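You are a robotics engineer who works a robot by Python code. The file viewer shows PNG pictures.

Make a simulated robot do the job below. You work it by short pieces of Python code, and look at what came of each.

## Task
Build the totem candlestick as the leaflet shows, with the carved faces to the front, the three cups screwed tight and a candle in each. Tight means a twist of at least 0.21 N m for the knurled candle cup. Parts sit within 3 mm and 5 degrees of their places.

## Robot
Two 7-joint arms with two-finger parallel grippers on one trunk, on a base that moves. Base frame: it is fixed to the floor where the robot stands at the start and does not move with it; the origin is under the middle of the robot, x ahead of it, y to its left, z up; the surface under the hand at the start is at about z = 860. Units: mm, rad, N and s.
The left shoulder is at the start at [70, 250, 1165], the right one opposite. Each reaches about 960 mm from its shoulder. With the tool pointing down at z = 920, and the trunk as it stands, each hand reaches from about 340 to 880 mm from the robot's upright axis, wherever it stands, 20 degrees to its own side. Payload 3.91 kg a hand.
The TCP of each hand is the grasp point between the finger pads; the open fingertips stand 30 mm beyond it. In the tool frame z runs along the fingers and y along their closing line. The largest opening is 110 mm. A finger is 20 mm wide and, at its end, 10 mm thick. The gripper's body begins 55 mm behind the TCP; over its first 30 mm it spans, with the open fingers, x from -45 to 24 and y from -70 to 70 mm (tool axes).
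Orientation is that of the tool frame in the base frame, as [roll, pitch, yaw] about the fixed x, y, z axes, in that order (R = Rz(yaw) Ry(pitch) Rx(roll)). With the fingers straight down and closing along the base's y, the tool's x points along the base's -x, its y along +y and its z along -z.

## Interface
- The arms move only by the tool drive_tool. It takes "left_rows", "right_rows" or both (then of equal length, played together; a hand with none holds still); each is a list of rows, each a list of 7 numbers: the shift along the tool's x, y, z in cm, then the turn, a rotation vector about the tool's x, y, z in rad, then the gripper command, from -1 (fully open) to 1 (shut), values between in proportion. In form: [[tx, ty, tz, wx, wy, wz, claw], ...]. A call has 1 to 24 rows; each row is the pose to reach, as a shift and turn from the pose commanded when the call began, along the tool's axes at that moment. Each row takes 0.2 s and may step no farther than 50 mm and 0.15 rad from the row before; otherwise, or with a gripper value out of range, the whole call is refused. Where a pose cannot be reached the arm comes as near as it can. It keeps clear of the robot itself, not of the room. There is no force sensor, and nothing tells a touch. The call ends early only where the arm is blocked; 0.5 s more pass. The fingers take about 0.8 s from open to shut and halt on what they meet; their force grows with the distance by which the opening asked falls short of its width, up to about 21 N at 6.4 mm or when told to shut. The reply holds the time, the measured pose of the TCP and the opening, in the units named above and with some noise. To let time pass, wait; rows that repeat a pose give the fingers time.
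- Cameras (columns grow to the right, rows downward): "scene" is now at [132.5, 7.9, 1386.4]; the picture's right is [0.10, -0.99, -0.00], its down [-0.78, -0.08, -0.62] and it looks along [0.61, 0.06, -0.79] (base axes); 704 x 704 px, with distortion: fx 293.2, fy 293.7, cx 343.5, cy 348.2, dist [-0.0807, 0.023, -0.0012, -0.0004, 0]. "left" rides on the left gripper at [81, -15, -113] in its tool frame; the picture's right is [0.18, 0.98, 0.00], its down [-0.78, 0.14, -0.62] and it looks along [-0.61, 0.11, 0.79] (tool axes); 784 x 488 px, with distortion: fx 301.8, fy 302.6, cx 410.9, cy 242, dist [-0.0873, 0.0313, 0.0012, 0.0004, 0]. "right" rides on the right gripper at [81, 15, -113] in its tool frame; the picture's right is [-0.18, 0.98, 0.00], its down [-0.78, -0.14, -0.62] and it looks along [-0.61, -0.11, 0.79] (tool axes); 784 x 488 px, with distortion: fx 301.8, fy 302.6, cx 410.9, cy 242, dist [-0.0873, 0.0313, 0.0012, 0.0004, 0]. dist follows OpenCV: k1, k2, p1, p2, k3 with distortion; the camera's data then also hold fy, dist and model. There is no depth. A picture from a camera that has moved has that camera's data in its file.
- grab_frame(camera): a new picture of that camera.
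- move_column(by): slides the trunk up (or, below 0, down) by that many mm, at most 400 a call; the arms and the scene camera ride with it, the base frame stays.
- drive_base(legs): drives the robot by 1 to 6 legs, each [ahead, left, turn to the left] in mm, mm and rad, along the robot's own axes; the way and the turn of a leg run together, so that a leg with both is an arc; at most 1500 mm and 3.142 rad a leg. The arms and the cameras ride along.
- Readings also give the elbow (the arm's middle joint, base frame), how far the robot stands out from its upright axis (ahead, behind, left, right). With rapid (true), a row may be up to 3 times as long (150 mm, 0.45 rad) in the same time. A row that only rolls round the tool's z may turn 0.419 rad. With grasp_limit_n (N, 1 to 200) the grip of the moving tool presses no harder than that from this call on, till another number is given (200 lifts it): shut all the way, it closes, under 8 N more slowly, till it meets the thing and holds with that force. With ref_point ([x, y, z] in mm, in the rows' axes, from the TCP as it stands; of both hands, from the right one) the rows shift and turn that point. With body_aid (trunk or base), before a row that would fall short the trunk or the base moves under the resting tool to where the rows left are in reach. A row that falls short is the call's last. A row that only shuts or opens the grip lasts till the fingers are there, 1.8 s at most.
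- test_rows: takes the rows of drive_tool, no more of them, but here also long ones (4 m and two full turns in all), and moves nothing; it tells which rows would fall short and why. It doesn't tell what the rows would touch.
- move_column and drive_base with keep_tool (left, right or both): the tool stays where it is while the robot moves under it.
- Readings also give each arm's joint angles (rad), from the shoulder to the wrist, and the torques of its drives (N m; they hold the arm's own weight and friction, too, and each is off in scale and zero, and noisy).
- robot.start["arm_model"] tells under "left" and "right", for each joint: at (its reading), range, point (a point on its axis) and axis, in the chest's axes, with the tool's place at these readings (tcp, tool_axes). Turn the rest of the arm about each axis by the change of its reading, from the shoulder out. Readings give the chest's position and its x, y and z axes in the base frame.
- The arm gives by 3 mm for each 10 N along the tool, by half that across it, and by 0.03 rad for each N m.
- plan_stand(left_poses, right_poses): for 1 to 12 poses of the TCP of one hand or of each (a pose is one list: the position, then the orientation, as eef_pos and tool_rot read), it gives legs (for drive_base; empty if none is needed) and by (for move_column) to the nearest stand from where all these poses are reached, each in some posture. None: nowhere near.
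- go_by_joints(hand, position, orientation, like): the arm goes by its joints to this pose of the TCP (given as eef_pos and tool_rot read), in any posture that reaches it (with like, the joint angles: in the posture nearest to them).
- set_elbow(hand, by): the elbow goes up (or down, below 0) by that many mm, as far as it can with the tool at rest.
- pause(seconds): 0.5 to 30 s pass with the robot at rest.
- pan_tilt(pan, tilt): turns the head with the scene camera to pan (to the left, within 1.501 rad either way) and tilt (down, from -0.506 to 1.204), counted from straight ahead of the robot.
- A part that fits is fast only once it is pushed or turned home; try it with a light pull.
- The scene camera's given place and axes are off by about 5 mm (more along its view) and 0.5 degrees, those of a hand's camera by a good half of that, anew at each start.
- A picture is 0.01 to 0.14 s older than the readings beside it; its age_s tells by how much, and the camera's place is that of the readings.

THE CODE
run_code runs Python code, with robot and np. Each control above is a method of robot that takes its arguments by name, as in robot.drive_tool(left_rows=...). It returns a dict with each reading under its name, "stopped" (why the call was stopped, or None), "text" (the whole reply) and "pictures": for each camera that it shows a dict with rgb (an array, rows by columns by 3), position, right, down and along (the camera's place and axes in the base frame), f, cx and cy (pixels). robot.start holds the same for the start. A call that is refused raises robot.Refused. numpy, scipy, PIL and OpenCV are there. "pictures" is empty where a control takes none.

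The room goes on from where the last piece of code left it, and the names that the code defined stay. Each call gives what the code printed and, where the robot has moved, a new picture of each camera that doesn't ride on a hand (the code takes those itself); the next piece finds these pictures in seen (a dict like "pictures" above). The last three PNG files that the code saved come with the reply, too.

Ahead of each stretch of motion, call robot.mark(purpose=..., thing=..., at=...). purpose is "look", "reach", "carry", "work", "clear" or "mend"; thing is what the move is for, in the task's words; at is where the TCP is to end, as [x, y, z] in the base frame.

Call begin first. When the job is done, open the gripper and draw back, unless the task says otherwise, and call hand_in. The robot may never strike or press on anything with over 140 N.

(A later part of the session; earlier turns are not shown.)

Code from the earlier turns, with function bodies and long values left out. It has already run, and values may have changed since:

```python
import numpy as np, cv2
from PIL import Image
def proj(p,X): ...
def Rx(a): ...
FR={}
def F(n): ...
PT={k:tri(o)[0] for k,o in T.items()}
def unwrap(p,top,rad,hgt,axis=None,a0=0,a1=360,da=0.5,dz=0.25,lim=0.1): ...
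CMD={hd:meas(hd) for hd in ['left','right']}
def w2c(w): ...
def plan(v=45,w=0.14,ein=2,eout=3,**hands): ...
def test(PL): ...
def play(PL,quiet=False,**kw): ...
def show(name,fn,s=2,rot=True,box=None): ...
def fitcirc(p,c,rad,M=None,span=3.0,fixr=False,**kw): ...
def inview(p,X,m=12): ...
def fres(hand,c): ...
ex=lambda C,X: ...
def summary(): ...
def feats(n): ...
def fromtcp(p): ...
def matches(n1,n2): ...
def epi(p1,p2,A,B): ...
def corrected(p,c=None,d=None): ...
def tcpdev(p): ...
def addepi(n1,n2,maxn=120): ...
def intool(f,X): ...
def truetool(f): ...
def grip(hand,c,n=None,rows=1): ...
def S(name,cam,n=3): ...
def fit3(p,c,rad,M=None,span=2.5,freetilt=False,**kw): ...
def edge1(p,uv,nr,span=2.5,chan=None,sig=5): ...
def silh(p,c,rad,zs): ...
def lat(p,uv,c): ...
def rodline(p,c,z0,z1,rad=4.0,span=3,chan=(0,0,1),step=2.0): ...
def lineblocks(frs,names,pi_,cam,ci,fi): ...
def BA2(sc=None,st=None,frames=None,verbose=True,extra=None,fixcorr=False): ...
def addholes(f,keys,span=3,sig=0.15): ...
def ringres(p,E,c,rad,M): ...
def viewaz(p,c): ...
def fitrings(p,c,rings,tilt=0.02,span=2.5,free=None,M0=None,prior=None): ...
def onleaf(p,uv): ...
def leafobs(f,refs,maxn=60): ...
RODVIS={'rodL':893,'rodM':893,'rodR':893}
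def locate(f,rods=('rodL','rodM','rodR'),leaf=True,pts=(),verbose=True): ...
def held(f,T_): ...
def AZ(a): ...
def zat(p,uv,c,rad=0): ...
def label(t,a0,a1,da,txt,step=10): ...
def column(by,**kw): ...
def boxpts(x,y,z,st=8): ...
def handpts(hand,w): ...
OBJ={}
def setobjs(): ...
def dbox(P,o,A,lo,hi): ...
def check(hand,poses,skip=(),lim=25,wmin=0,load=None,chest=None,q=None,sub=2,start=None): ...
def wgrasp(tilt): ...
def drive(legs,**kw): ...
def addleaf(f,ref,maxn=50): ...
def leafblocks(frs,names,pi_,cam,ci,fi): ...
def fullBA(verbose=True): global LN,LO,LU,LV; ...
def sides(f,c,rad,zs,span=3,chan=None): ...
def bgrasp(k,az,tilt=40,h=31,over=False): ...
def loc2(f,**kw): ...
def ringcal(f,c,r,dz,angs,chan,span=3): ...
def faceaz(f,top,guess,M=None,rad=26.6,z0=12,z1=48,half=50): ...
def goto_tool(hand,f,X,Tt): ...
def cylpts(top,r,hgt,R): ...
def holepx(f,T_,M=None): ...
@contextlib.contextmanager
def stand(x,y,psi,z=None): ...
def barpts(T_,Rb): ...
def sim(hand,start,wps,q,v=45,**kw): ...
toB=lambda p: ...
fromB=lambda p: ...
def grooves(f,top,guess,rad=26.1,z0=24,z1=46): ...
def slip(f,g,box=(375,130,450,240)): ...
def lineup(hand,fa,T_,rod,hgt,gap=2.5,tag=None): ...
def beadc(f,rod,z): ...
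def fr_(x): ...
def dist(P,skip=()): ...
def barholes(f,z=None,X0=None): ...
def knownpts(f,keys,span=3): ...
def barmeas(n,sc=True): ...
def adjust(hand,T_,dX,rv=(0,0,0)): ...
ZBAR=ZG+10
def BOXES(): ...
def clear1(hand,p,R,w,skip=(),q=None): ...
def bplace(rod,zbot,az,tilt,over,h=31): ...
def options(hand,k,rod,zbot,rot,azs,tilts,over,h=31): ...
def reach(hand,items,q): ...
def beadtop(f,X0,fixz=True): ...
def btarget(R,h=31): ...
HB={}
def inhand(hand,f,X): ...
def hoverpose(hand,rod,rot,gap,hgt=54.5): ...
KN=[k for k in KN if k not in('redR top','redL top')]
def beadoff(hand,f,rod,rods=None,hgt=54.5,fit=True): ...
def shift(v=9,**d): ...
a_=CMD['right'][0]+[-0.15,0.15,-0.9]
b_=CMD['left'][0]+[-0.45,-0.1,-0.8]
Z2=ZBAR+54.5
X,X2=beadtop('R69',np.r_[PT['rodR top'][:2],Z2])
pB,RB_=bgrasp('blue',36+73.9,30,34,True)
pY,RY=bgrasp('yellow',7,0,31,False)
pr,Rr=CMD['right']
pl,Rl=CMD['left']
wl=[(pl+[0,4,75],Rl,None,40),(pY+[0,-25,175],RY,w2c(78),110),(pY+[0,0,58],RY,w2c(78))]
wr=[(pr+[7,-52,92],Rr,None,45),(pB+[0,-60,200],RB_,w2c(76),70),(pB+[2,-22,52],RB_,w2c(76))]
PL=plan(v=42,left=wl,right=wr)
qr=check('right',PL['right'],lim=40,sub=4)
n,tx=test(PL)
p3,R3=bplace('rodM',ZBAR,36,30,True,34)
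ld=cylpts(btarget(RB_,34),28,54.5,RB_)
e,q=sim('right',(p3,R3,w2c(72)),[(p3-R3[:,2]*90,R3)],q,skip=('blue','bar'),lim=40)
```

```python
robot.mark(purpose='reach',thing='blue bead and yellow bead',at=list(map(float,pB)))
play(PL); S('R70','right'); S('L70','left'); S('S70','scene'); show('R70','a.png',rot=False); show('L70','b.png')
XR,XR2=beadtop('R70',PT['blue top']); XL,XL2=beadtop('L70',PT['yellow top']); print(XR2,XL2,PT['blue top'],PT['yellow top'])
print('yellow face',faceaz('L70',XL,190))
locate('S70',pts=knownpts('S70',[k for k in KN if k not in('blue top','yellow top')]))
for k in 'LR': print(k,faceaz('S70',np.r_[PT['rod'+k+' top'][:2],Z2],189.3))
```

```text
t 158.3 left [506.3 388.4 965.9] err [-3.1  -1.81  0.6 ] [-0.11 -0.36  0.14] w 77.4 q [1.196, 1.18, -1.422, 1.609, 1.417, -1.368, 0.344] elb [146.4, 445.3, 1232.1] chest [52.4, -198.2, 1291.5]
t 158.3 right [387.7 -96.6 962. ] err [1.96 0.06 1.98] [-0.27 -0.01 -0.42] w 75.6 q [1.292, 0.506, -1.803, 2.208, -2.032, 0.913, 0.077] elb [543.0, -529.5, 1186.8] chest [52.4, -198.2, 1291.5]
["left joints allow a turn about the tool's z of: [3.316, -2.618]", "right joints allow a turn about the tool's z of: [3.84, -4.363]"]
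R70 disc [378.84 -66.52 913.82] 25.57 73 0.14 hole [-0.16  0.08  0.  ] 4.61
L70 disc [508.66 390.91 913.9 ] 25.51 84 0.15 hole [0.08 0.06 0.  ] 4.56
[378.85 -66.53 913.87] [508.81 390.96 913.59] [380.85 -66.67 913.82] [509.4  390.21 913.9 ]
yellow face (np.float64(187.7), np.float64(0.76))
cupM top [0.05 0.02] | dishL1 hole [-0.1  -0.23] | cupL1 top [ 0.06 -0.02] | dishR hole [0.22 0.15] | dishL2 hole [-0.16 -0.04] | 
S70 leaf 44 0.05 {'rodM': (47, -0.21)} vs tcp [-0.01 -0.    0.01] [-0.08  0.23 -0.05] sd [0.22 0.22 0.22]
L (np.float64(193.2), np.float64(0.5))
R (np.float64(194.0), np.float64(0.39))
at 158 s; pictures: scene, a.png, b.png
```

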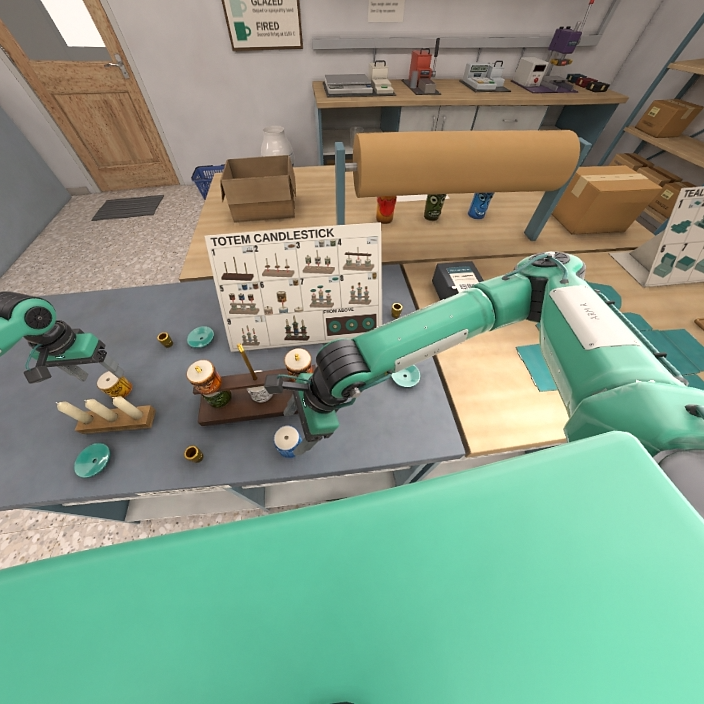

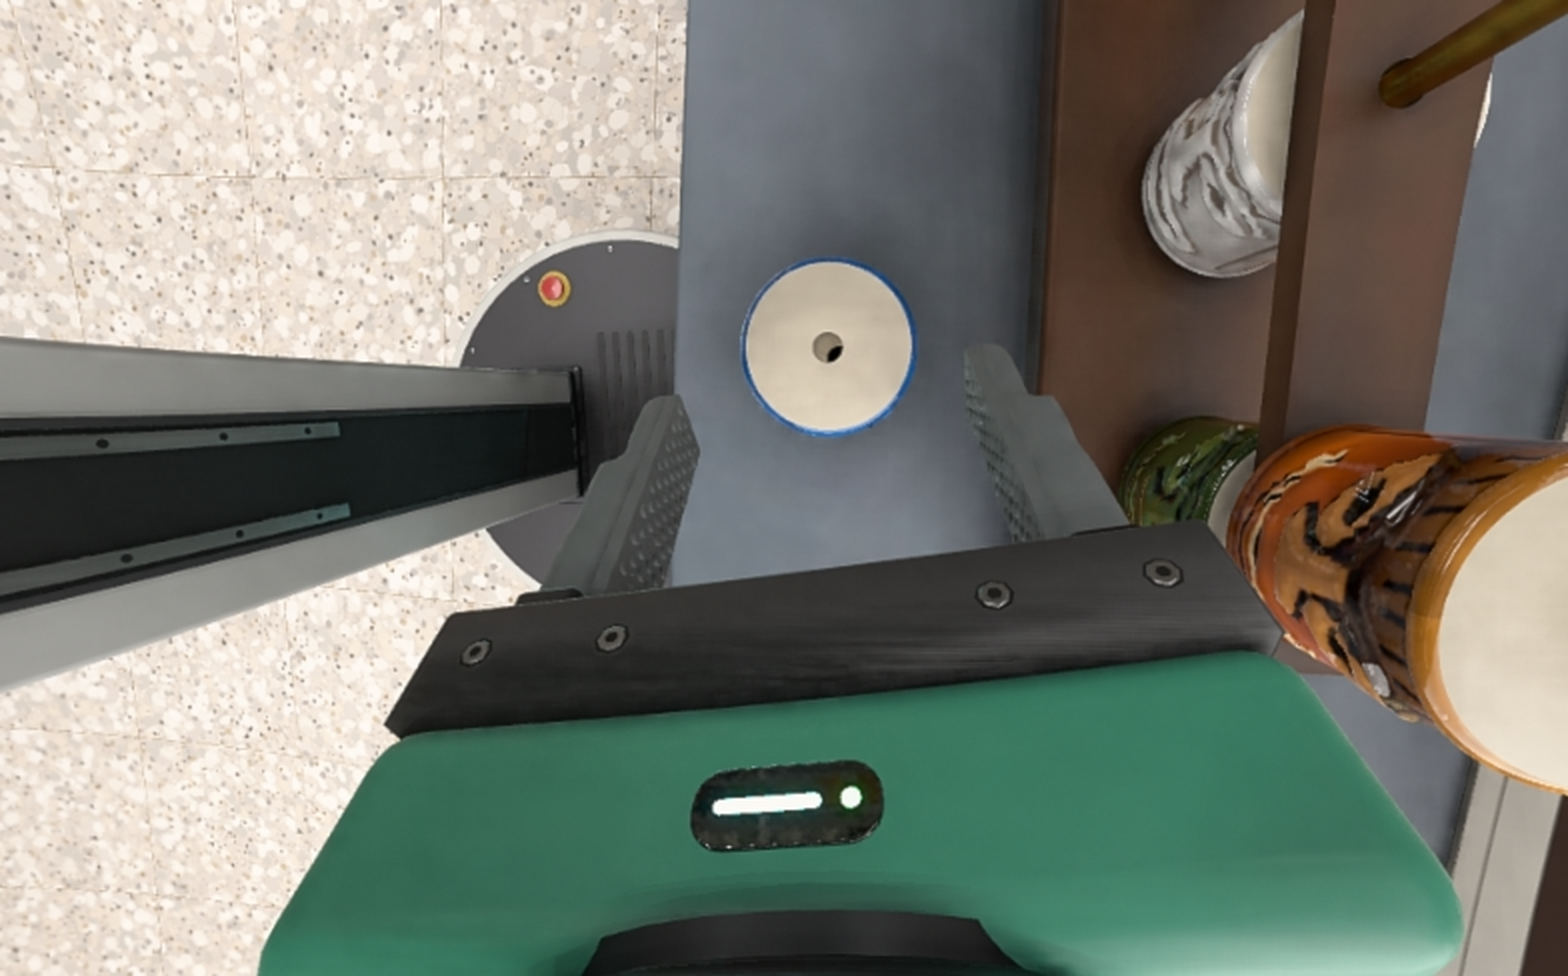

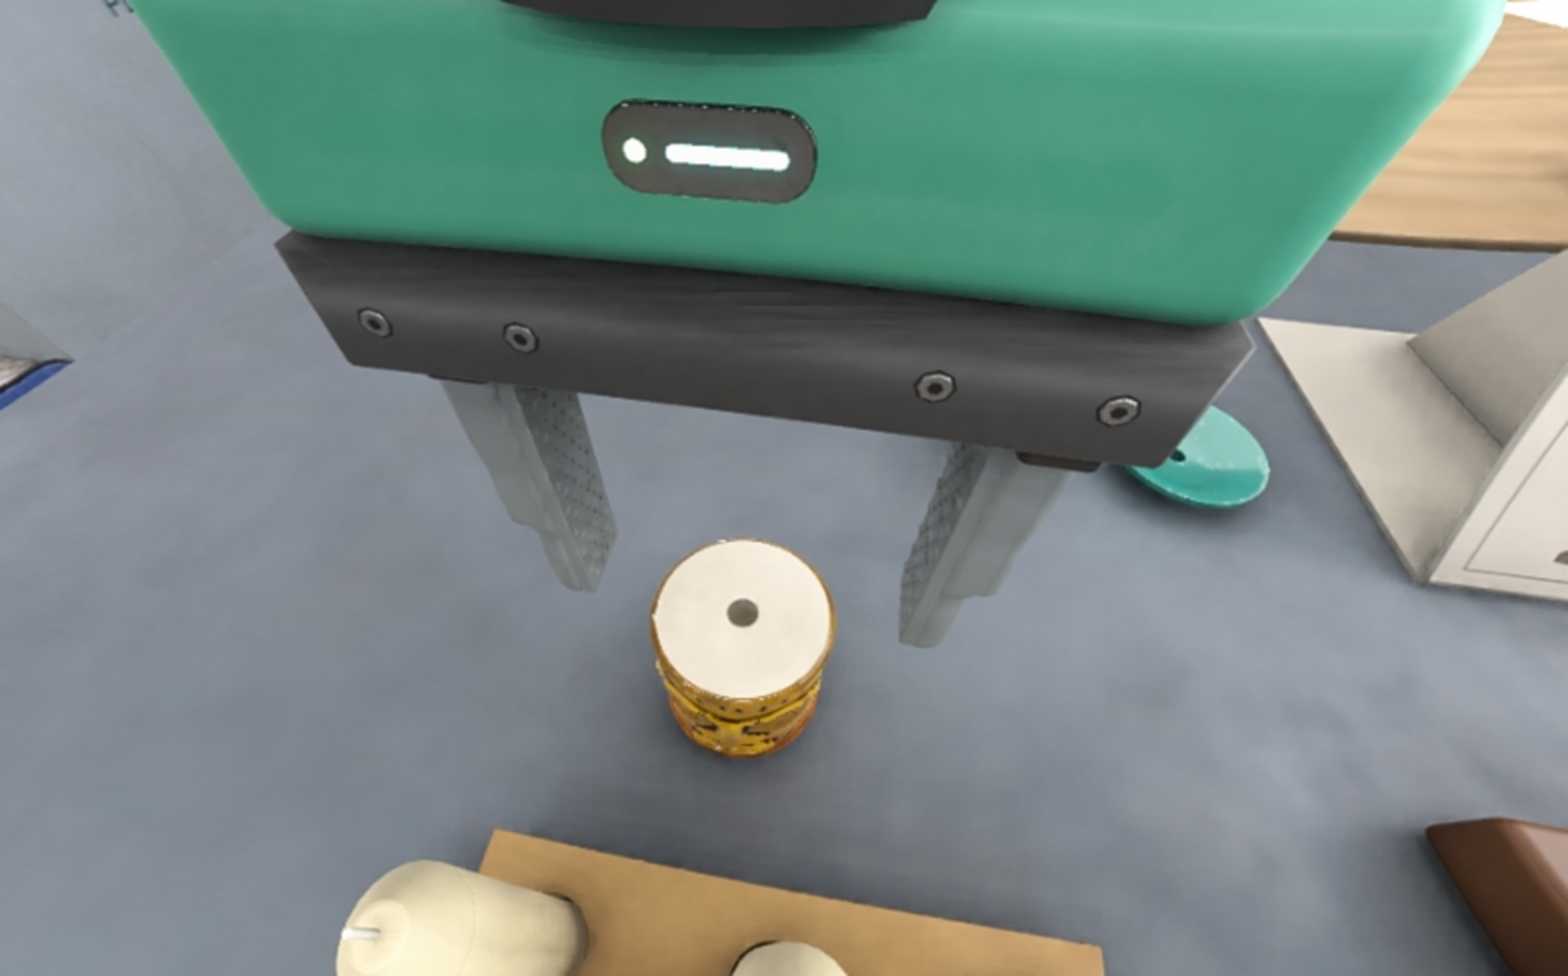

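```python
def azchk(k,X0,face,frames):
    for f in frames:
        p=F(f)
        if not inview(p,X0,20): continue
        o=fitcirc(p,X0,25.56,span=4,n=90,chan=(0,-.3,-.7))
        if o is None or o['n']<35: continue
        X=o['c']; d=np.array(p['position'])-X; va=np.degrees(np.arctan2(d[1],d[0])); el=np.degrees(np.arctan2(d[2],np.linalg.norm(d[:2])))
        j=round((va-face)/90); g=face+90*j
        if el>65: continue
        r=faceaz(f,X,g) if j%2==0 else grooves(f,X,g)
        print(k,f,'view',round(va-g),round(el),round(np.linalg.norm(d)),'face' if j%2==0 else 'grooves',round(r[0]-90*j,1),r[1])
azchk('yellow',PT['yellow top'],190,['L70','L64','L63','L62','L61','L50','L43','L37','L36','L25','L22','L18'])
azchk('blue',PT['blue top'],263.2,['R69','R68','R61','R60','R50','R49','L65','L66','L67','R16','R10'])
azchk('redR',PT['redR top'],206.6,['L55','L61','R1','R2','R3','R4','R5','R6','R7','R8','R9','R10','R16','R17','R26','R27','R28','R29','R30','R43'])
locate('R70',rods=('rodM',),leaf=False,pts=knownpts('R70',['blue top']))
X=np.r_[PT['rodR top'][:2],Z2]; o=fitcirc(F('R70'),X,25.56,span=8,n=180,chan=(0,-.3,-.7),fixr=True); print(o['c']-X,o['n'],faceaz('R70',o['c'],189.3,half=30))
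Image.fromarray(unwrap(F('R70'),o['c'],26.6,54,a0=100,a1=280,da=0.15,dz=0.1)).save('a.png')
```

```text
yellow L70 view 8 63 180 face 187.7 0.76
yellow L64 view -44 57 123 grooves 192.0 -0.83
yellow L61 view -44 26 500 grooves 189.8 -0.46
yellow L50 view -44 26 502 grooves 190.1 -0.47
yellow L43 view -44 26 501 grooves 189.9 -0.47
yellow L37 view -4 5 255 face 197.2 0.83
yellow L36 view -5 15 272 face 191.4 0.85
blue R69 view 1 57 271 grooves 264.0 -0.46
blue R68 view 0 58 272 grooves 264.0 -0.47
blue R61 view -9 52 257 grooves 264.0 -0.43
blue R60 view -9 53 257 grooves 263.7 -0.52
blue R50 view -8 47 226 grooves 263.7 -0.76
blue R49 view -9 48 227 grooves 264.0 -0.75
blue L65 view -9 48 384 face 265.2 0.68
blue L66 view -9 47 376 face 264.5 0.84
blue L67 view -9 46 368 face 264.9 0.76
redR L55 view 21 30 438 grooves 205.9 -0.46
redR L61 view 21 30 438 grooves 205.6 -0.45
redR R16 view 22 30 352 grooves 207.0 -0.64
redR R17 view 37 32 329 grooves 206.3 -0.57
blue top [-3.39 -1.02] | 
R70 leaf 0  {'rodM': (6, -0.01)} vs tcp [-0.   -0.01  0.05] [ 2.02 -0.24 -0.74] sd [0.17 0.15 0.8 ]
[-0.18  0.12  0.  ] 56 (np.float64(190.2), np.float64(0.78))
at 158 s; pictures: a.png
```

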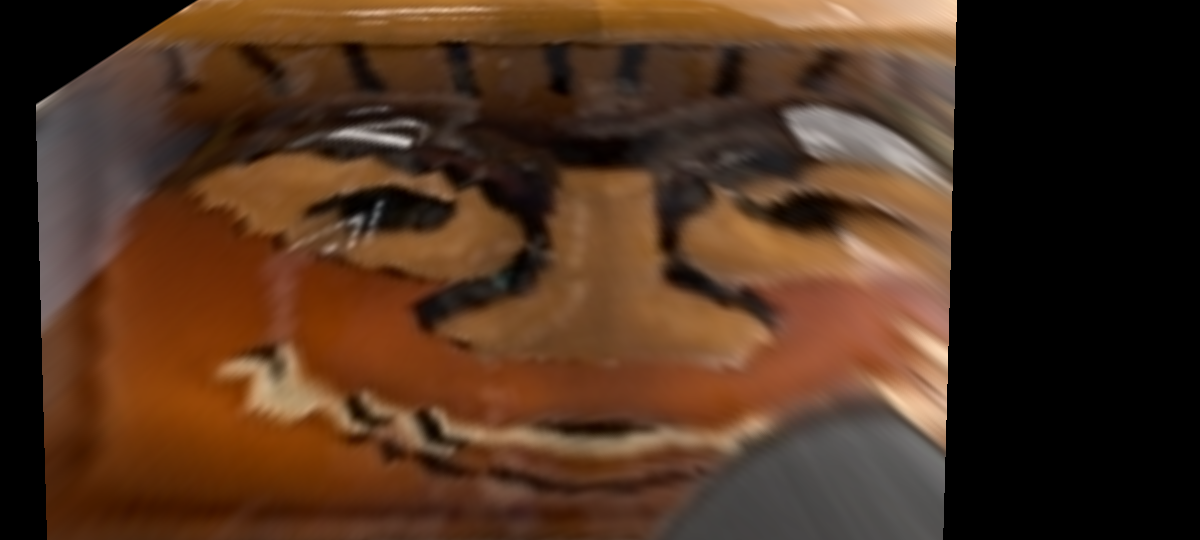

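```python
XR,XR2=beadtop('R70',PT['blue top'])
gR=goto_tool('right','R70',XR,btarget(RB_,34)); gL=goto_tool('left','L70',XL,btarget(RY)); print(gR-pB,gL-pY)
PL=plan(v=20,ein=1,eout=2,left=[(gL,RY,w2c(72))],right=[(gR,RB_,w2c(72))]); check('left',PL['left'],lim=30); check('right',PL['right'],lim=22)
play(PL)
play({'left':[(gL,RY,1.0)],'right':[(gR,RB_,1.0)]})
S('R71','right'); S('L71','left'); show('R71','a.png',rot=False); show('L71','b.png')
XR,XR2=beadtop('R71',PT['blue top']); XL,XL2=beadtop('L71',PT['yellow top']); print(XR2,XL2)
print(intool('R71',XR),intool('R71',XR2),btarget(RB_,34)); print(intool('L71',XL),intool('L71',XL2),btarget(RY))
print('yellow face',faceaz('L71',XL,190))
```

```text
R70 disc [380.9  -66.67 913.82] 25.47 73 0.14 hole [-0.16  0.08  0.  ] 4.59
[-4.18  0.37 -1.07] [ 1.96  2.61 -0.28]
left ik err 0.0 q [ 1.12  1.11 -1.46  1.5   1.39 -1.27  0.31] elbow [ 161.  439. 1209.] | finger-yellow 6@4, finger-table 18@4, cam-candle2 27@4
right ik err 0.0 q [ 1.19  0.43 -1.85  2.09 -2.13  0.86  0.07] elbow [ 536. -504. 1150.] | finger-blue 3@1, finger-table 17@4, body-beadR 21@4, body-red2R 21@4, finger-base 22@4
t 159.9 left [508.9 391.2 907.2] err [-2.46 -1.62  0.18] [-0.29 -0.27  0.42] w 72.3 q [1.11, 1.131, -1.44, 1.525, 1.388, -1.269, 0.326] elb [156.2, 439.3, 1212.3] chest [52.3, -198.0, 1292.0]
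t 159.9 right [383.1 -74.5 909.1] err [ 3.54 -0.2   2.14] [-0.31 -0.08  0.07] w 72.5 q [1.196, 0.433, -1.847, 2.098, -2.131, 0.871, 0.073] elb [536.4, -504.1, 1150.7] chest [52.3, -198.0, 1292.0]
["left joints allow a turn about the tool's z of: [3.316, -2.618]", "right joints allow a turn about the tool's z of: [4.014, -4.363]"]
t 161.0 left [509.4 390.7 907. ] err [-1.96 -2.12 -0.02] [-0.15 -0.02  0.31] w 54.2 q [1.11, 1.131, -1.442, 1.529, 1.382, -1.272, 0.33] elb [156.2, 439.3, 1212.3] chest [52.5, -197.9, 1291.9]
t 161.0 right [383.3 -74.1 908.9] err [3.74 0.2  1.94] [-0.43  0.09  0.07] w 54.5 q [1.197, 0.431, -1.847, 2.096, -2.128, 0.873, 0.072] elb [536.9, -506.2, 1154.0] chest [52.5, -197.9, 1291.9]
["left joints allow a turn about the tool's z of: [3.316, -2.618]", "right joints allow a turn about the tool's z of: [4.014, -4.363]"]
R71 disc [380.35 -66.15 913.82] 25.63 69 0.17 hole [-0.08  0.04  0.  ] 4.66
L71 disc [508.64 390.55 913.9 ] 25.29 74 0.17 hole [ 0.02 -0.01  0.  ] 4.57
[380.38 -66.12 914.18] [509.44 390.79 912.81]
[ 9.81  0.07 -0.1 ] [10.    0.11 -0.41] [10.25  0.   -0.75]
[ 0.71 -0.02 -7.  ] [-0.11  0.12 -5.9 ] [ 0.   0.  -6.5]
yellow face (np.float64(189.8), np.float64(0.74))
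at 161 s; pictures: scene, a.png, b.png
```

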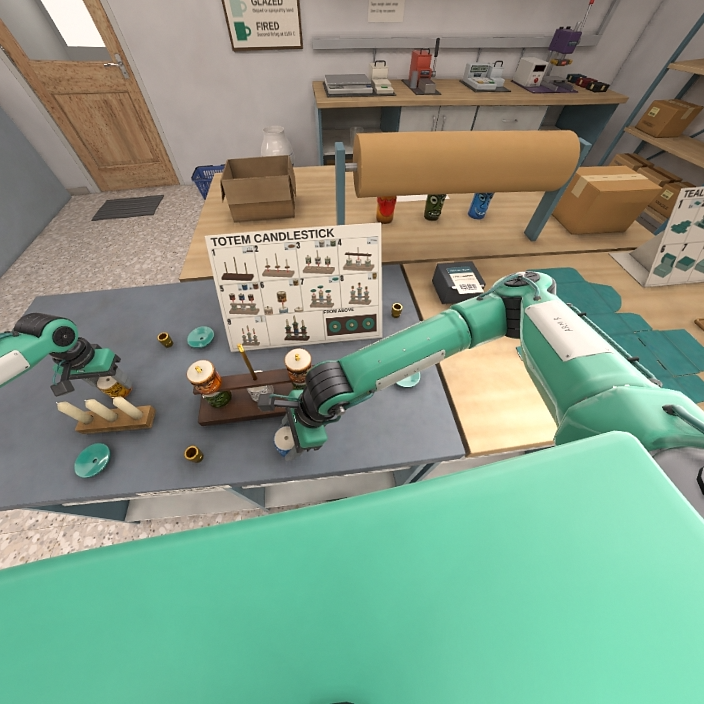

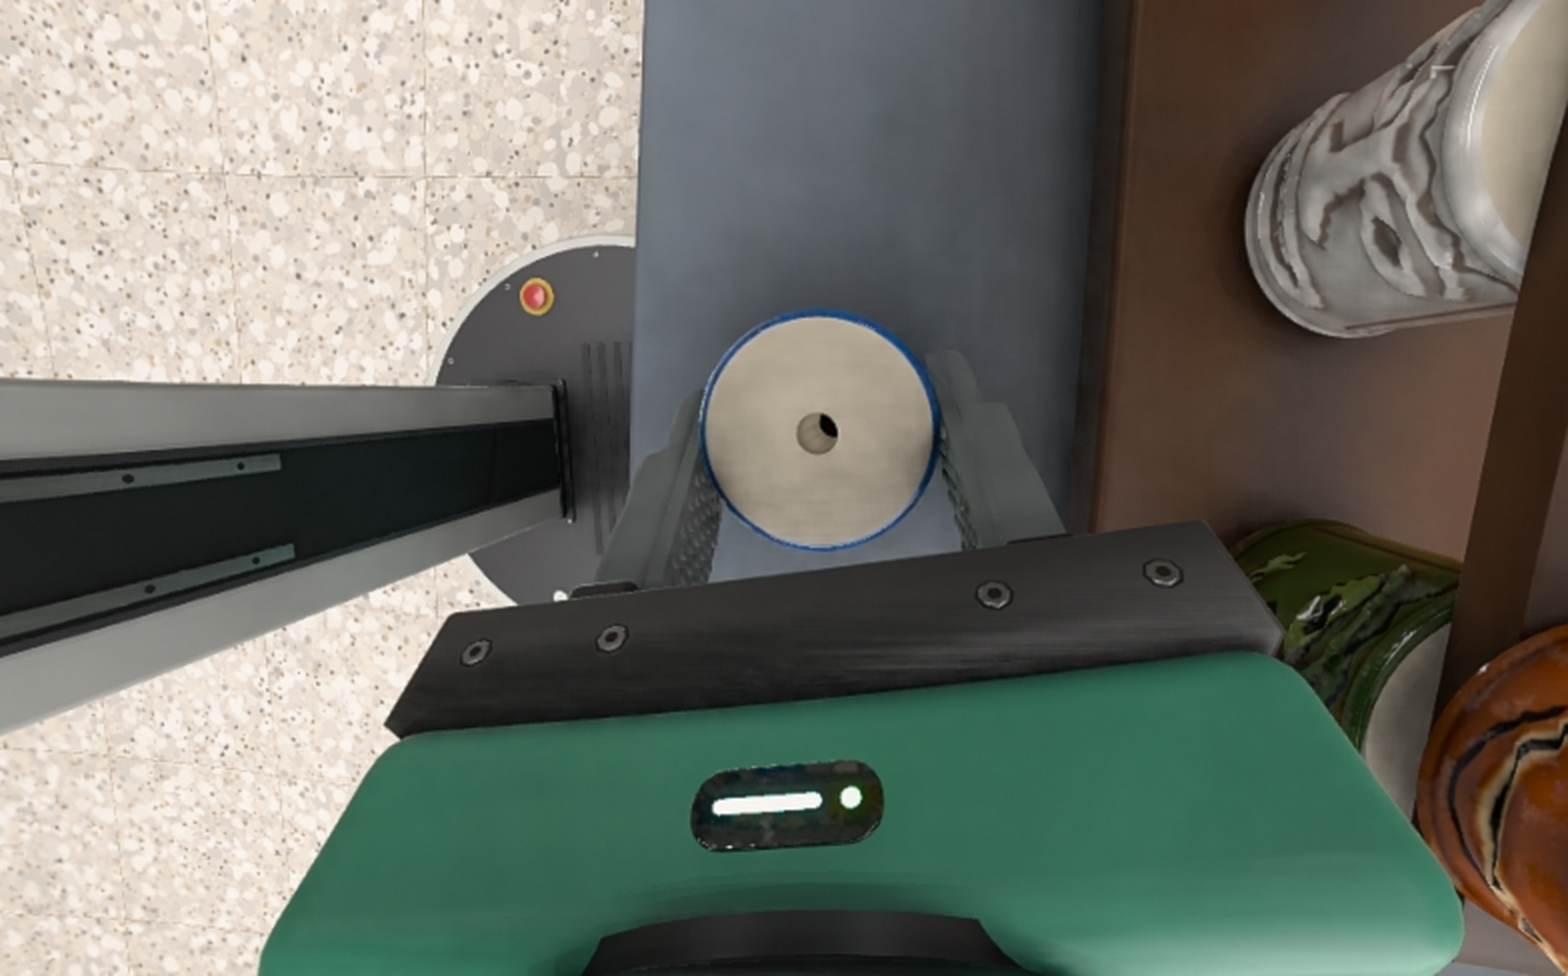

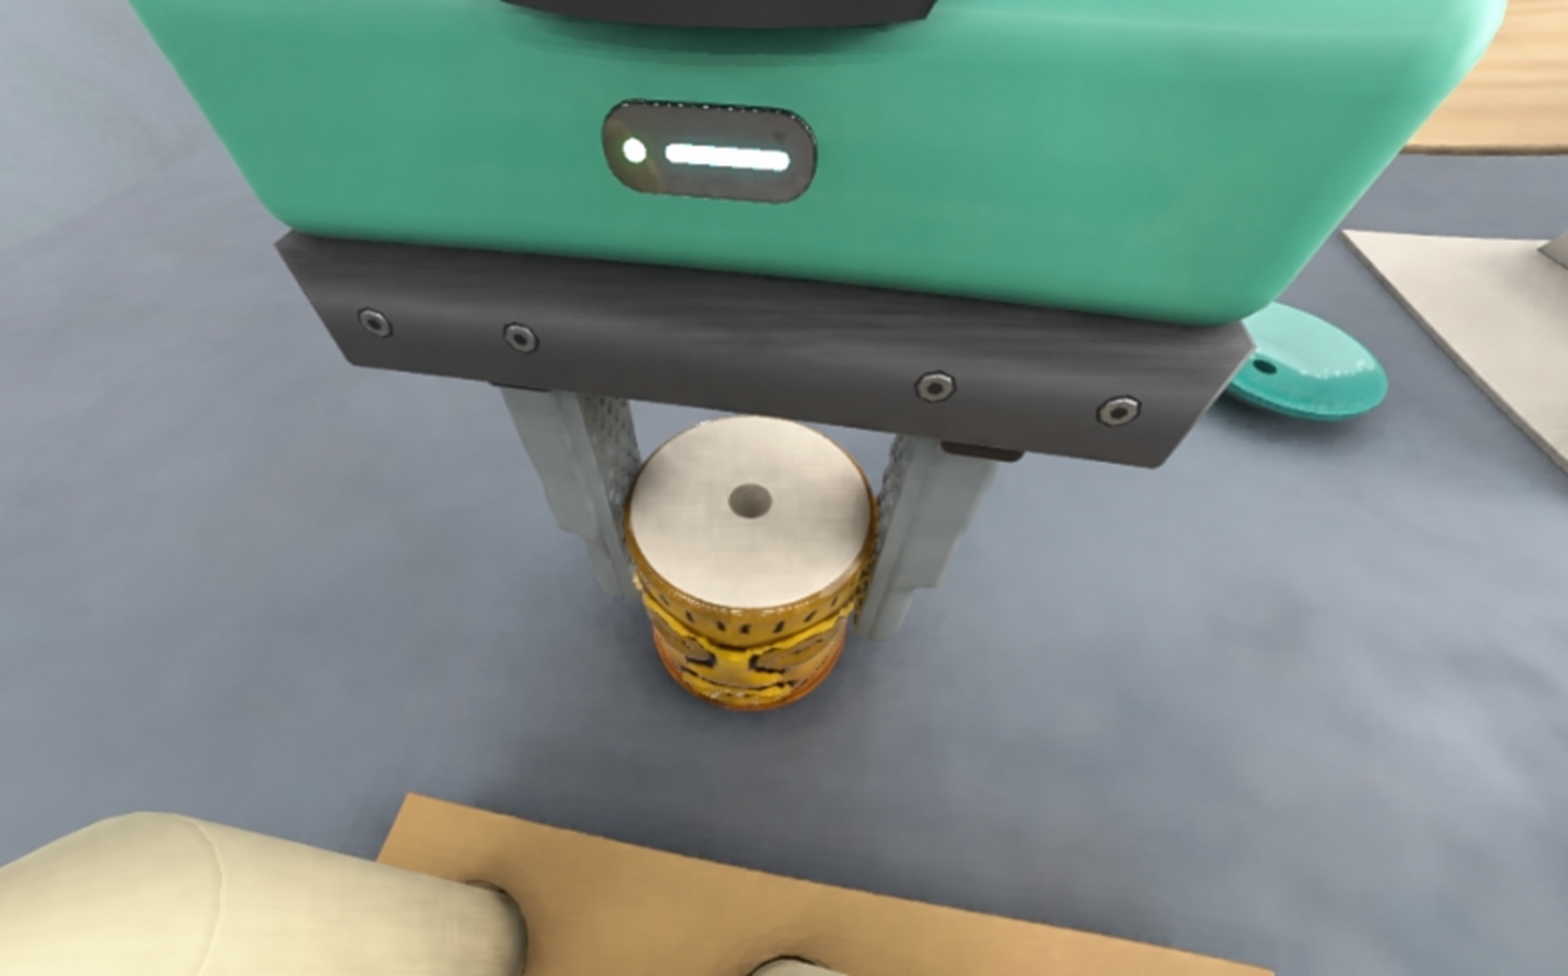

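```python
inhand('right','R71',(XR+XR2)/2); inhand('left','L71',XL*0.2+XL2*0.8)
hR,RhR=hoverpose('right','rodM',-74.5,15)
wr=[(gR+[-15,0,150],RB_,None,60),(hR+[-70,-35,22],RhR,None,60),(hR,RhR)]
PL=plan(v=42,right=wr); check('right',PL['right'],lim=35,load=cylpts(HB['right']['T'],28,54.5,HB['right']['Rt']),skip=('blue','table')); n,tx=test(PL); print(n,tx)
if 'every row' in tx:
    robot.mark(purpose='carry',thing='blue bead',at=list(map(float,hR-[0,0,139.7])))
    play(PL); del OBJ['blue']; KN=[k for k in KN if k not in('blue top','yellow top')]
    S('R72','right'); S('S72','scene'); show('R72','a.png',rot=False)
    oR=beadoff('right','R72','rodM',rods=())
```

```text
right ik err 0.0 q [ 1.54  0.15 -1.49  2.01 -2.09  1.58  1.43] elbow [ 567. -384. 1280.] | load-rodM 19@15, body-red2R 22@0, body-beadR 22@0, body-bar 31@0, finger-rodM 32@16
17 every row is in reach
t 165.6 right [ 487.2    5.2 1146.5] err [1.5  1.25 1.83] [-0.27 -0.01 -0.07] w 54.5 q [1.55, 0.152, -1.499, 2.018, -2.084, 1.581, 1.44] elb [568.0, -385.0, 1285.4] chest [53.5, -197.2, 1293.1]
["right joints allow a turn about the tool's z of: [1.92, -4.712]"]
cupM top [-1.14  0.61] | dishL1 hole [-1.24  1.03] | dishR hole [-0.97  0.38] | dishL2 hole [-0.46  0.82] | 
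R72 leaf 200 0.05 {} vs tcp [ 0.06 -0.01 -0.07] [ 1.3  -1.72 -0.16] sd [0.22 0.22 0.13]
   disc shift [0.08 0.08 0.  ] 25.52 88
right bottom offset [-0.37 -0.62 14.79] lean [-0.45  0.17] turn -74.7
at 166 s; pictures: scene, a.png
```

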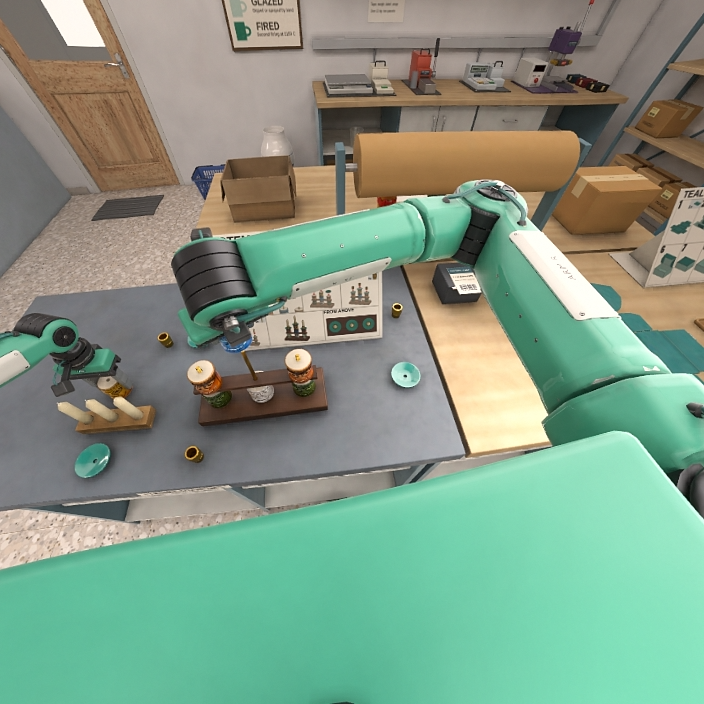

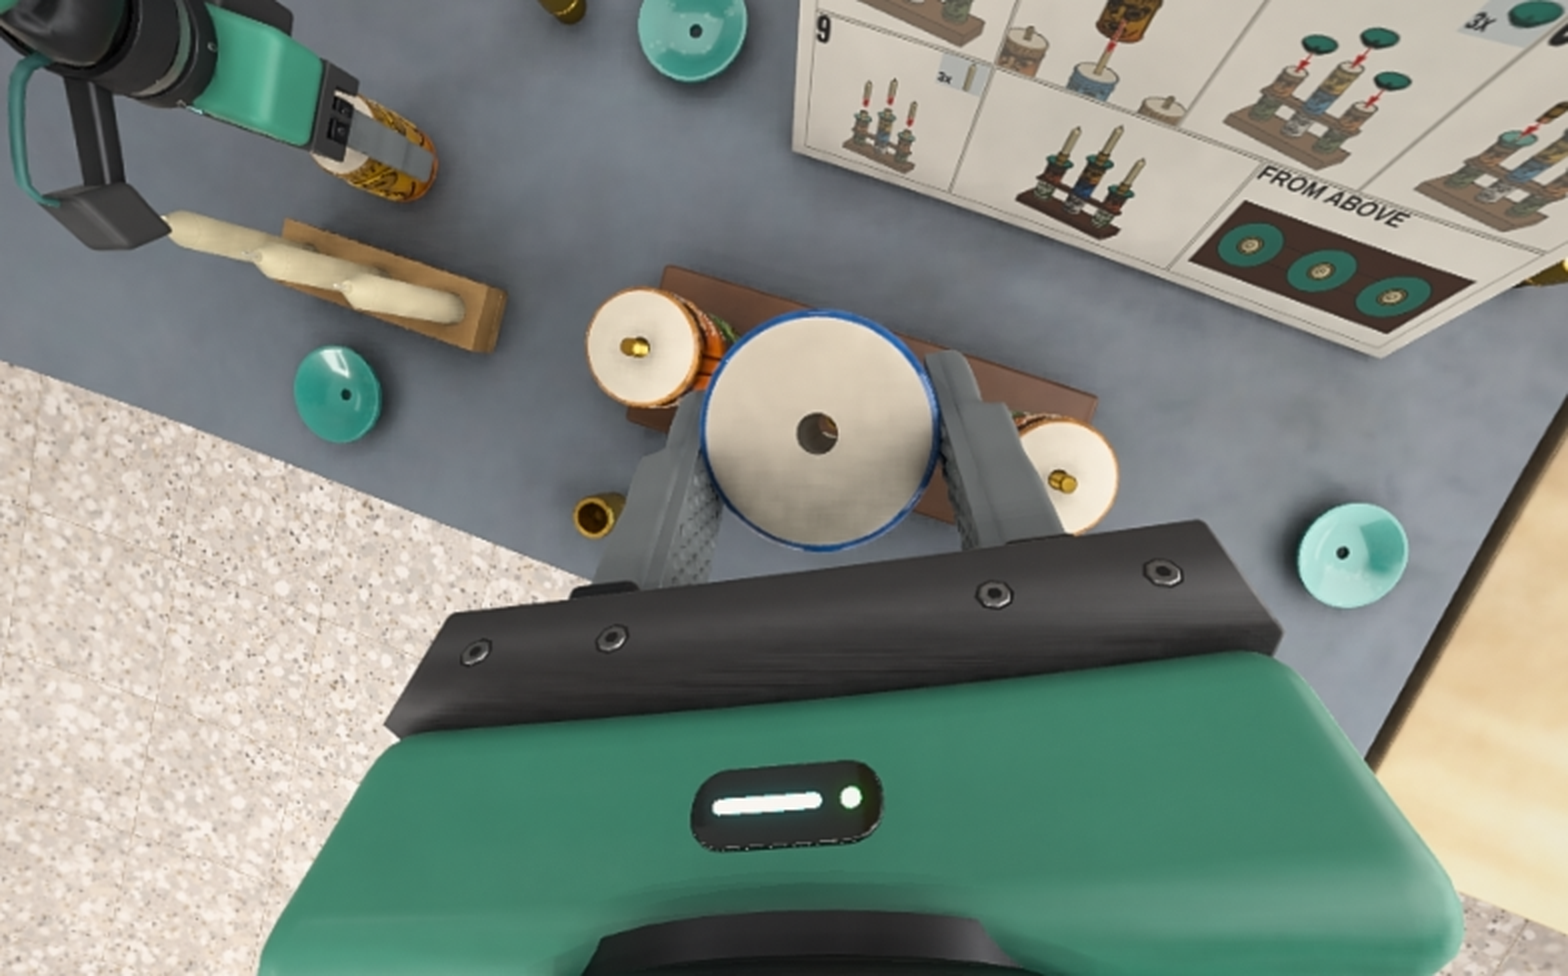

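```python
def trim(hand,o,gap,hgt=54.5,k=0.9,turn=0):
    H=HB[hand]; off,ax=o; return adjust(hand,H['T']-H['ax']*hgt,-off*[k,k,1]+[0,0,gap],(np.degrees(ax[1])*k,-np.degrees(ax[0])*k,turn))
play(plan(v=9,ein=1,eout=1,right=[trim('right',oR,3)]))
S('R73','right'); oR=beadoff('right','R73','rodM',rods=())
if np.linalg.norm(oR[0][:2])<0.9:
    shift(v=4,right=np.r_[-0.6*oR[0][:2],-11]); S('R74','right'); oR=beadoff('right','R74','rodM',rods=())
```

```text
t 166.7 right [ 488.6    5.1 1135.1] err [2.22 0.73 2.18] [-0.41  0.09 -0.17] w 54.5 q [1.531, 0.154, -1.513, 2.012, -2.098, 1.567, 1.438] elb [565.1, -386.2, 1279.4] chest [53.6, -197.3, 1293.1]
["right joints allow a turn about the tool's z of: [1.92, -4.712]"]
cupM top [-1.09  0.09] | dishR hole [-0.66  0.35] | dishL2 hole [-0.76 -0.11] | 
R73 leaf 207 0.06 {} vs tcp [0.01 0.03 0.05] [ 0.89 -1.31 -0.78] sd [0.24 0.19 0.13]
   disc shift [0.04 0.08 0.  ] 25.53 88
right bottom offset [ 0.04 -0.51  2.7 ] lean [0.1  0.21] turn -74.69
t 167.7 right [ 489.5    4.5 1123.5] err [ 3.14 -0.18  1.58] [-0.41  0.09 -0.17] w 54.5 q [1.517, 0.155, -1.529, 2.012, -2.121, 1.557, 1.443] elb [567.1, -388.3, 1274.2] chest [53.6, -197.3, 1293.1]
["right joints allow a turn about the tool's z of: [1.92, -4.712]"]
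cupM top [-0.96 -0.32] | dishR hole [-1.24 -0.08] | dishL2 hole [-0.45 -0.32] | 
R74 leaf 218 0.06 {} vs tcp [-0.01  0.02  0.03] [ 0.41 -1.24  0.02] sd [0.22 0.18 0.12]
   disc shift [0.05 0.08 0.  ] 25.53 88
right bottom offset [ 0.5  -1.08 -8.1 ] lean [0.09 0.22] turn -74.71
at 168 s; pictures: scene
```

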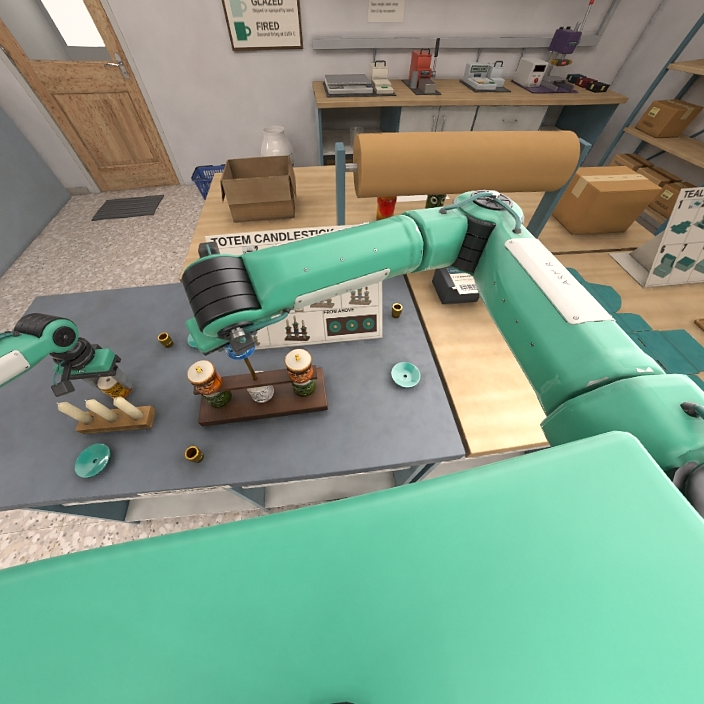

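```python
p1=CMD['right'][0]+[-0.35,0.75,-4]
PL=plan(v=17,ein=2,eout=3,right=[(p1,None,None,2),(p1+[0,0,-111.3],None)]); check('right',PL['right'],lim=25); play(PL)
S('R75','right'); show('R75','a.png',rot=False); oR=beadoff('right','R75','rodM',rods=()); print('seat at',ZBAR-1082.2)
```

```text
right ik err 0.0 q [ 1.35  0.16 -1.71  1.96 -2.35  1.43  1.48] elbow [ 559. -388. 1205.] | finger-rodM -2@1, body-rodM 13@7, finger-bar 18@9, body-red2R 23@9
t 170.2 right [ 488.1    4.5 1009.7] err [ 2.09 -0.93  3.08] [-0.33  0.15 -0.12] w 54.5 q [1.361, 0.157, -1.702, 1.965, -2.342, 1.438, 1.48] elb [557.0, -390.3, 1208.1] chest [53.7, -197.7, 1292.7]
["right joints allow a turn about the tool's z of: [2.094, -4.014]"]
cupM top [-1.61  0.83] | dishL2 hole [-1.36  0.61] | 
R75 leaf 72 0.07 {} vs tcp [-0.03 -0.02  0.01] [ 0.97 -0.96 -0.19] sd [0.18 0.14 0.09]
   disc shift [0.03 0.09 0.  ] 25.53 84
right bottom offset [  -0.25   -0.79 -122.13] lean [0.1  0.16] turn -74.68
seat at -124.70000000000005
at 170 s; pictures: scene, a.png
```

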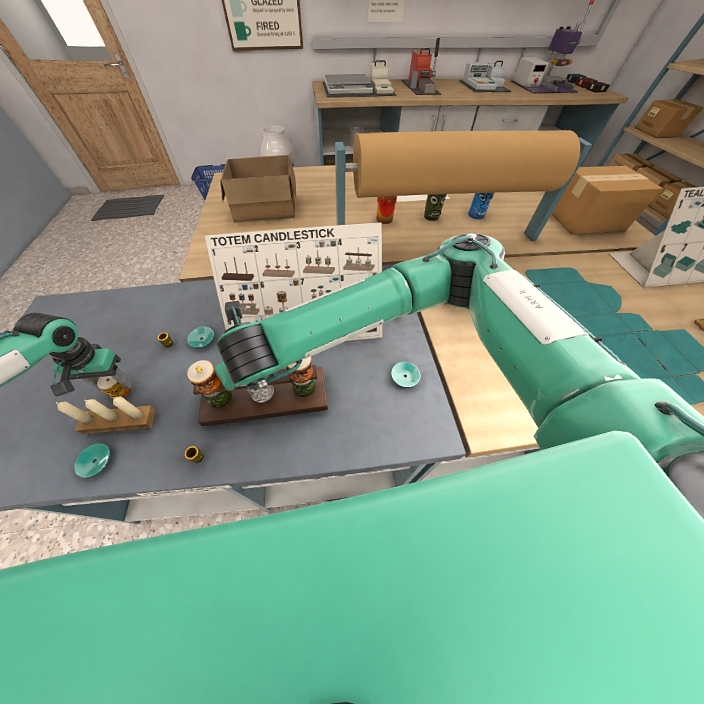

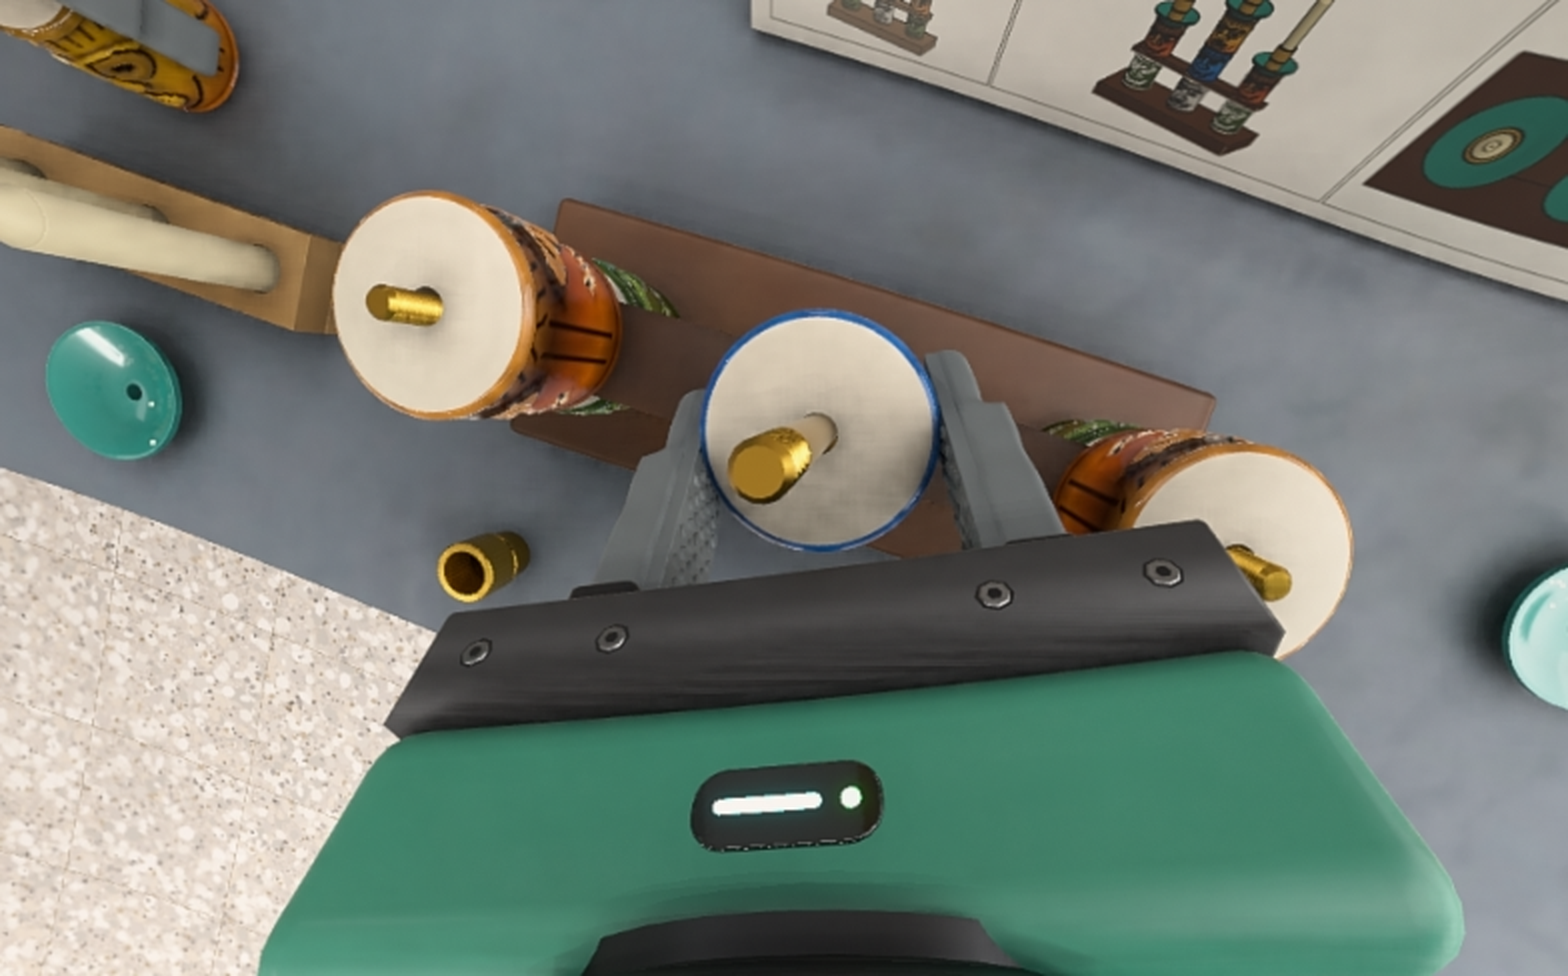

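```python
robot.mark(purpose='clear',thing='blue bead',at=list(map(float,CMD['right'][0]-[0,0,2.3])))
a_=CMD['right'][0]+[0.15,0.45,-2.3]
play({'right':[(a_,CMD['right'][1],1.0),(a_,CMD['right'][1],w2c(70))]})
OBJ['blue2']=(PT['rodM top'][:2],28.5,ZBAR,Z2); RODVIS['rodM']=Z2+3
S('R76','right'); locate('R76',rods=(),pts=knownpts('R76',KN)); print(beadtop('R76',np.r_[PT['rodM top'][:2],Z2]))
for k in 'LR': X,_=beadtop('R76',np.r_[PT['rod'+k+' top'][:2],Z2]); print(_,grooves('R76',X,279.3 if k=='L' else 99.3))
for k in ('dishR hole','dishL1 hole','dishL2 hole'):
    print(k,PT[k],[(f,round(np.linalg.norm(F(f)['position']-PT[k]))) for f in FR if f[0]!='S' and inview(F(f),PT[k],30) and np.linalg.norm(F(f)['position']-PT[k])<330])
```

```text
t 170.9 right [ 490.1    5.1 1005.7] err [ 3.94 -0.78  1.38] [ 0.01  0.11 -0.2 ] w 70.2 q [1.354, 0.159, -1.703, 1.962, -2.353, 1.431, 1.484] elb [557.8, -389.9, 1206.2] chest [53.6, -197.7, 1292.7]
["right joints allow a turn about the tool's z of: [2.094, -4.014]"]
cupM top [ 0.14 -1.14] | dishL2 hole [ 1.22 -0.87] | 
R76 leaf 74 0.06 {} vs tcp [0.03 0.02 0.04] [-0.68 -0.72  0.77] sd [0.18 0.15 0.1 ]
R76 disc [ 495.94    9.37 1012.  ] 25.64 85 0.13 hole [-0.24 -0.03  0.  ] 4.94
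(array([ 495.94,    9.37, 1012.  ]), array([ 495.99,    9.34, 1012.42]))
R76 disc [ 480.88  107.99 1012.  ] 25.65 86 0.2 hole [-0.05 -0.05  0.  ] 4.71
[ 480.98  107.63 1012.45] (np.float64(279.1), -1.1)
R76 disc [ 513.16  -90.19 1012.  ] 25.65 48 0.19 hole [-0.57 -0.19  0.  ] 5.17
[ 513.15  -89.85 1012.49] (np.float64(90.6), -0.15)
dishR hole [ 562.33 -341.99  864.17] [('R11', 272), ('R26', 296), ('R27', 274), ('R28', 273), ('R62', 246), ('R63', 247), ('R64', 211)]
dishL1 hole [675.59 220.96 863.97] [('L62', 314), ('L63', 315), ('L64', 280), ('L71', 321)]
dishL2 hole [330.01 370.21 864.07] []
at 171 s; pictures: scene
```

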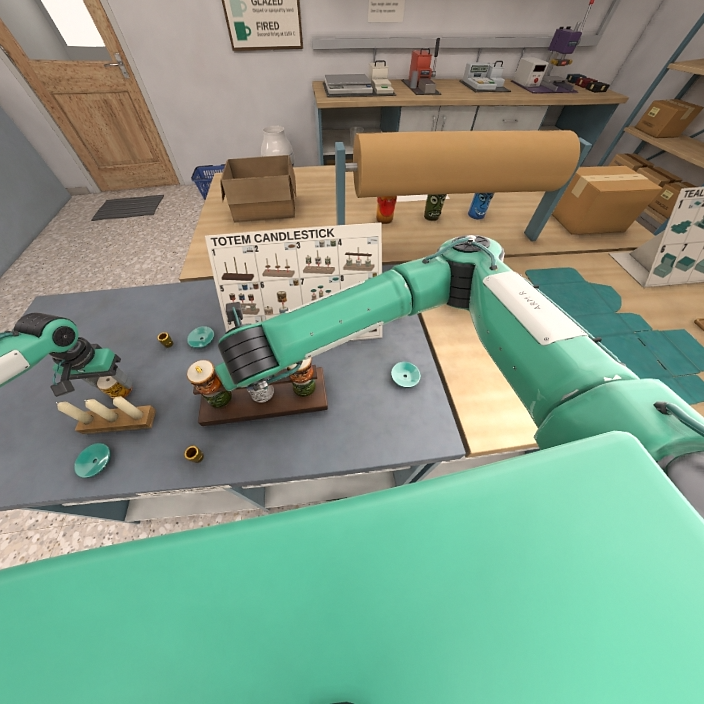

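```python
def crop(f,X,half,s,segs=(),rot=False,gam=1):
    p=F(f); u=proj(p,X); box=(int(u[0]-half),int(u[1]-half),int(u[0]+half),int(u[1]+half)); box=(box[0],box[1],box[0]+2*half,box[1]+2*half)
    im=np.array(Image.fromarray(FR[f]['rgb']).crop(box).resize((2*half*s,2*half*s),Image.BICUBIC)); im=np.clip(255*(im/255.)**gam,0,255).astype(np.uint8)
    for P in segs:
        for v in np.atleast_2d(proj(p,P)): cv2.circle(im,(int((v[0]-box[0]+.5)*s),int((v[1]-box[1]+.5)*s)),1,(255,0,0),-1)
    return np.ascontiguousarray(im[::-1,::-1]) if rot else im
def ring(c,r,M=None,n=60):
    A=np.linspace(0,2*np.pi,n,endpoint=False); return np.array(c)+np.c_[r*np.cos(A),r*np.sin(A),0*A]@(np.eye(3) if M is None else M).T
views=[('R11','dishR'),('R27','dishR'),('R72','dishR'),('L68','dishL1'),('R75','dishL2'),('L61','dishL1')]
Es=[]
for f,k in views:
    c=PT[k+' hole']+[0,0,12]; o=fitcirc(F(f),c,37,span=4,n=90); d=F(f)['position']-c; print(f,k,o['c']-c,round(o['r'],2),o['n'],round(o['rms'],2),'el',round(np.degrees(np.arctan2(d[2],np.linalg.norm(d[:2])))),d.round())
ims=[crop(f,PT[k+' hole']+[0,0,8],64,4,[ring(PT[k+' hole']+[0,0,12],37)],rot=f[0]=='L') for f,k in views]
Image.fromarray(np.vstack([np.hstack(ims[:3]),np.hstack(ims[3:])])).save('a.png')
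```

```text
R11 dishR [-11.13  -3.1    0.  ] 34.78 60 0.23 el 15 [-250.  -67.   71.]
R27 dishR [-1.59  7.73  0.  ] 43.54 15 0.25 el 13 [-262.   30.   61.]
R72 dishR [-0.45  2.44  0.  ] 36.69 90 0.11 el 50 [-54. 343. 409.]
L68 dishL1 [-3.1  -0.57  0.  ] 36.53 90 0.13 el 46 [-224.  -40.  240.]
R75 dishL2 [ 2.24 -4.22  0.  ] 36.62 88 0.16 el 34 [ 180. -370.  273.]
L61 dishL1 [-5.9  -3.38  0.  ] 36.43 67 0.18 el 29 [-418. -205.  254.]
at 171 s; pictures: a.png
```

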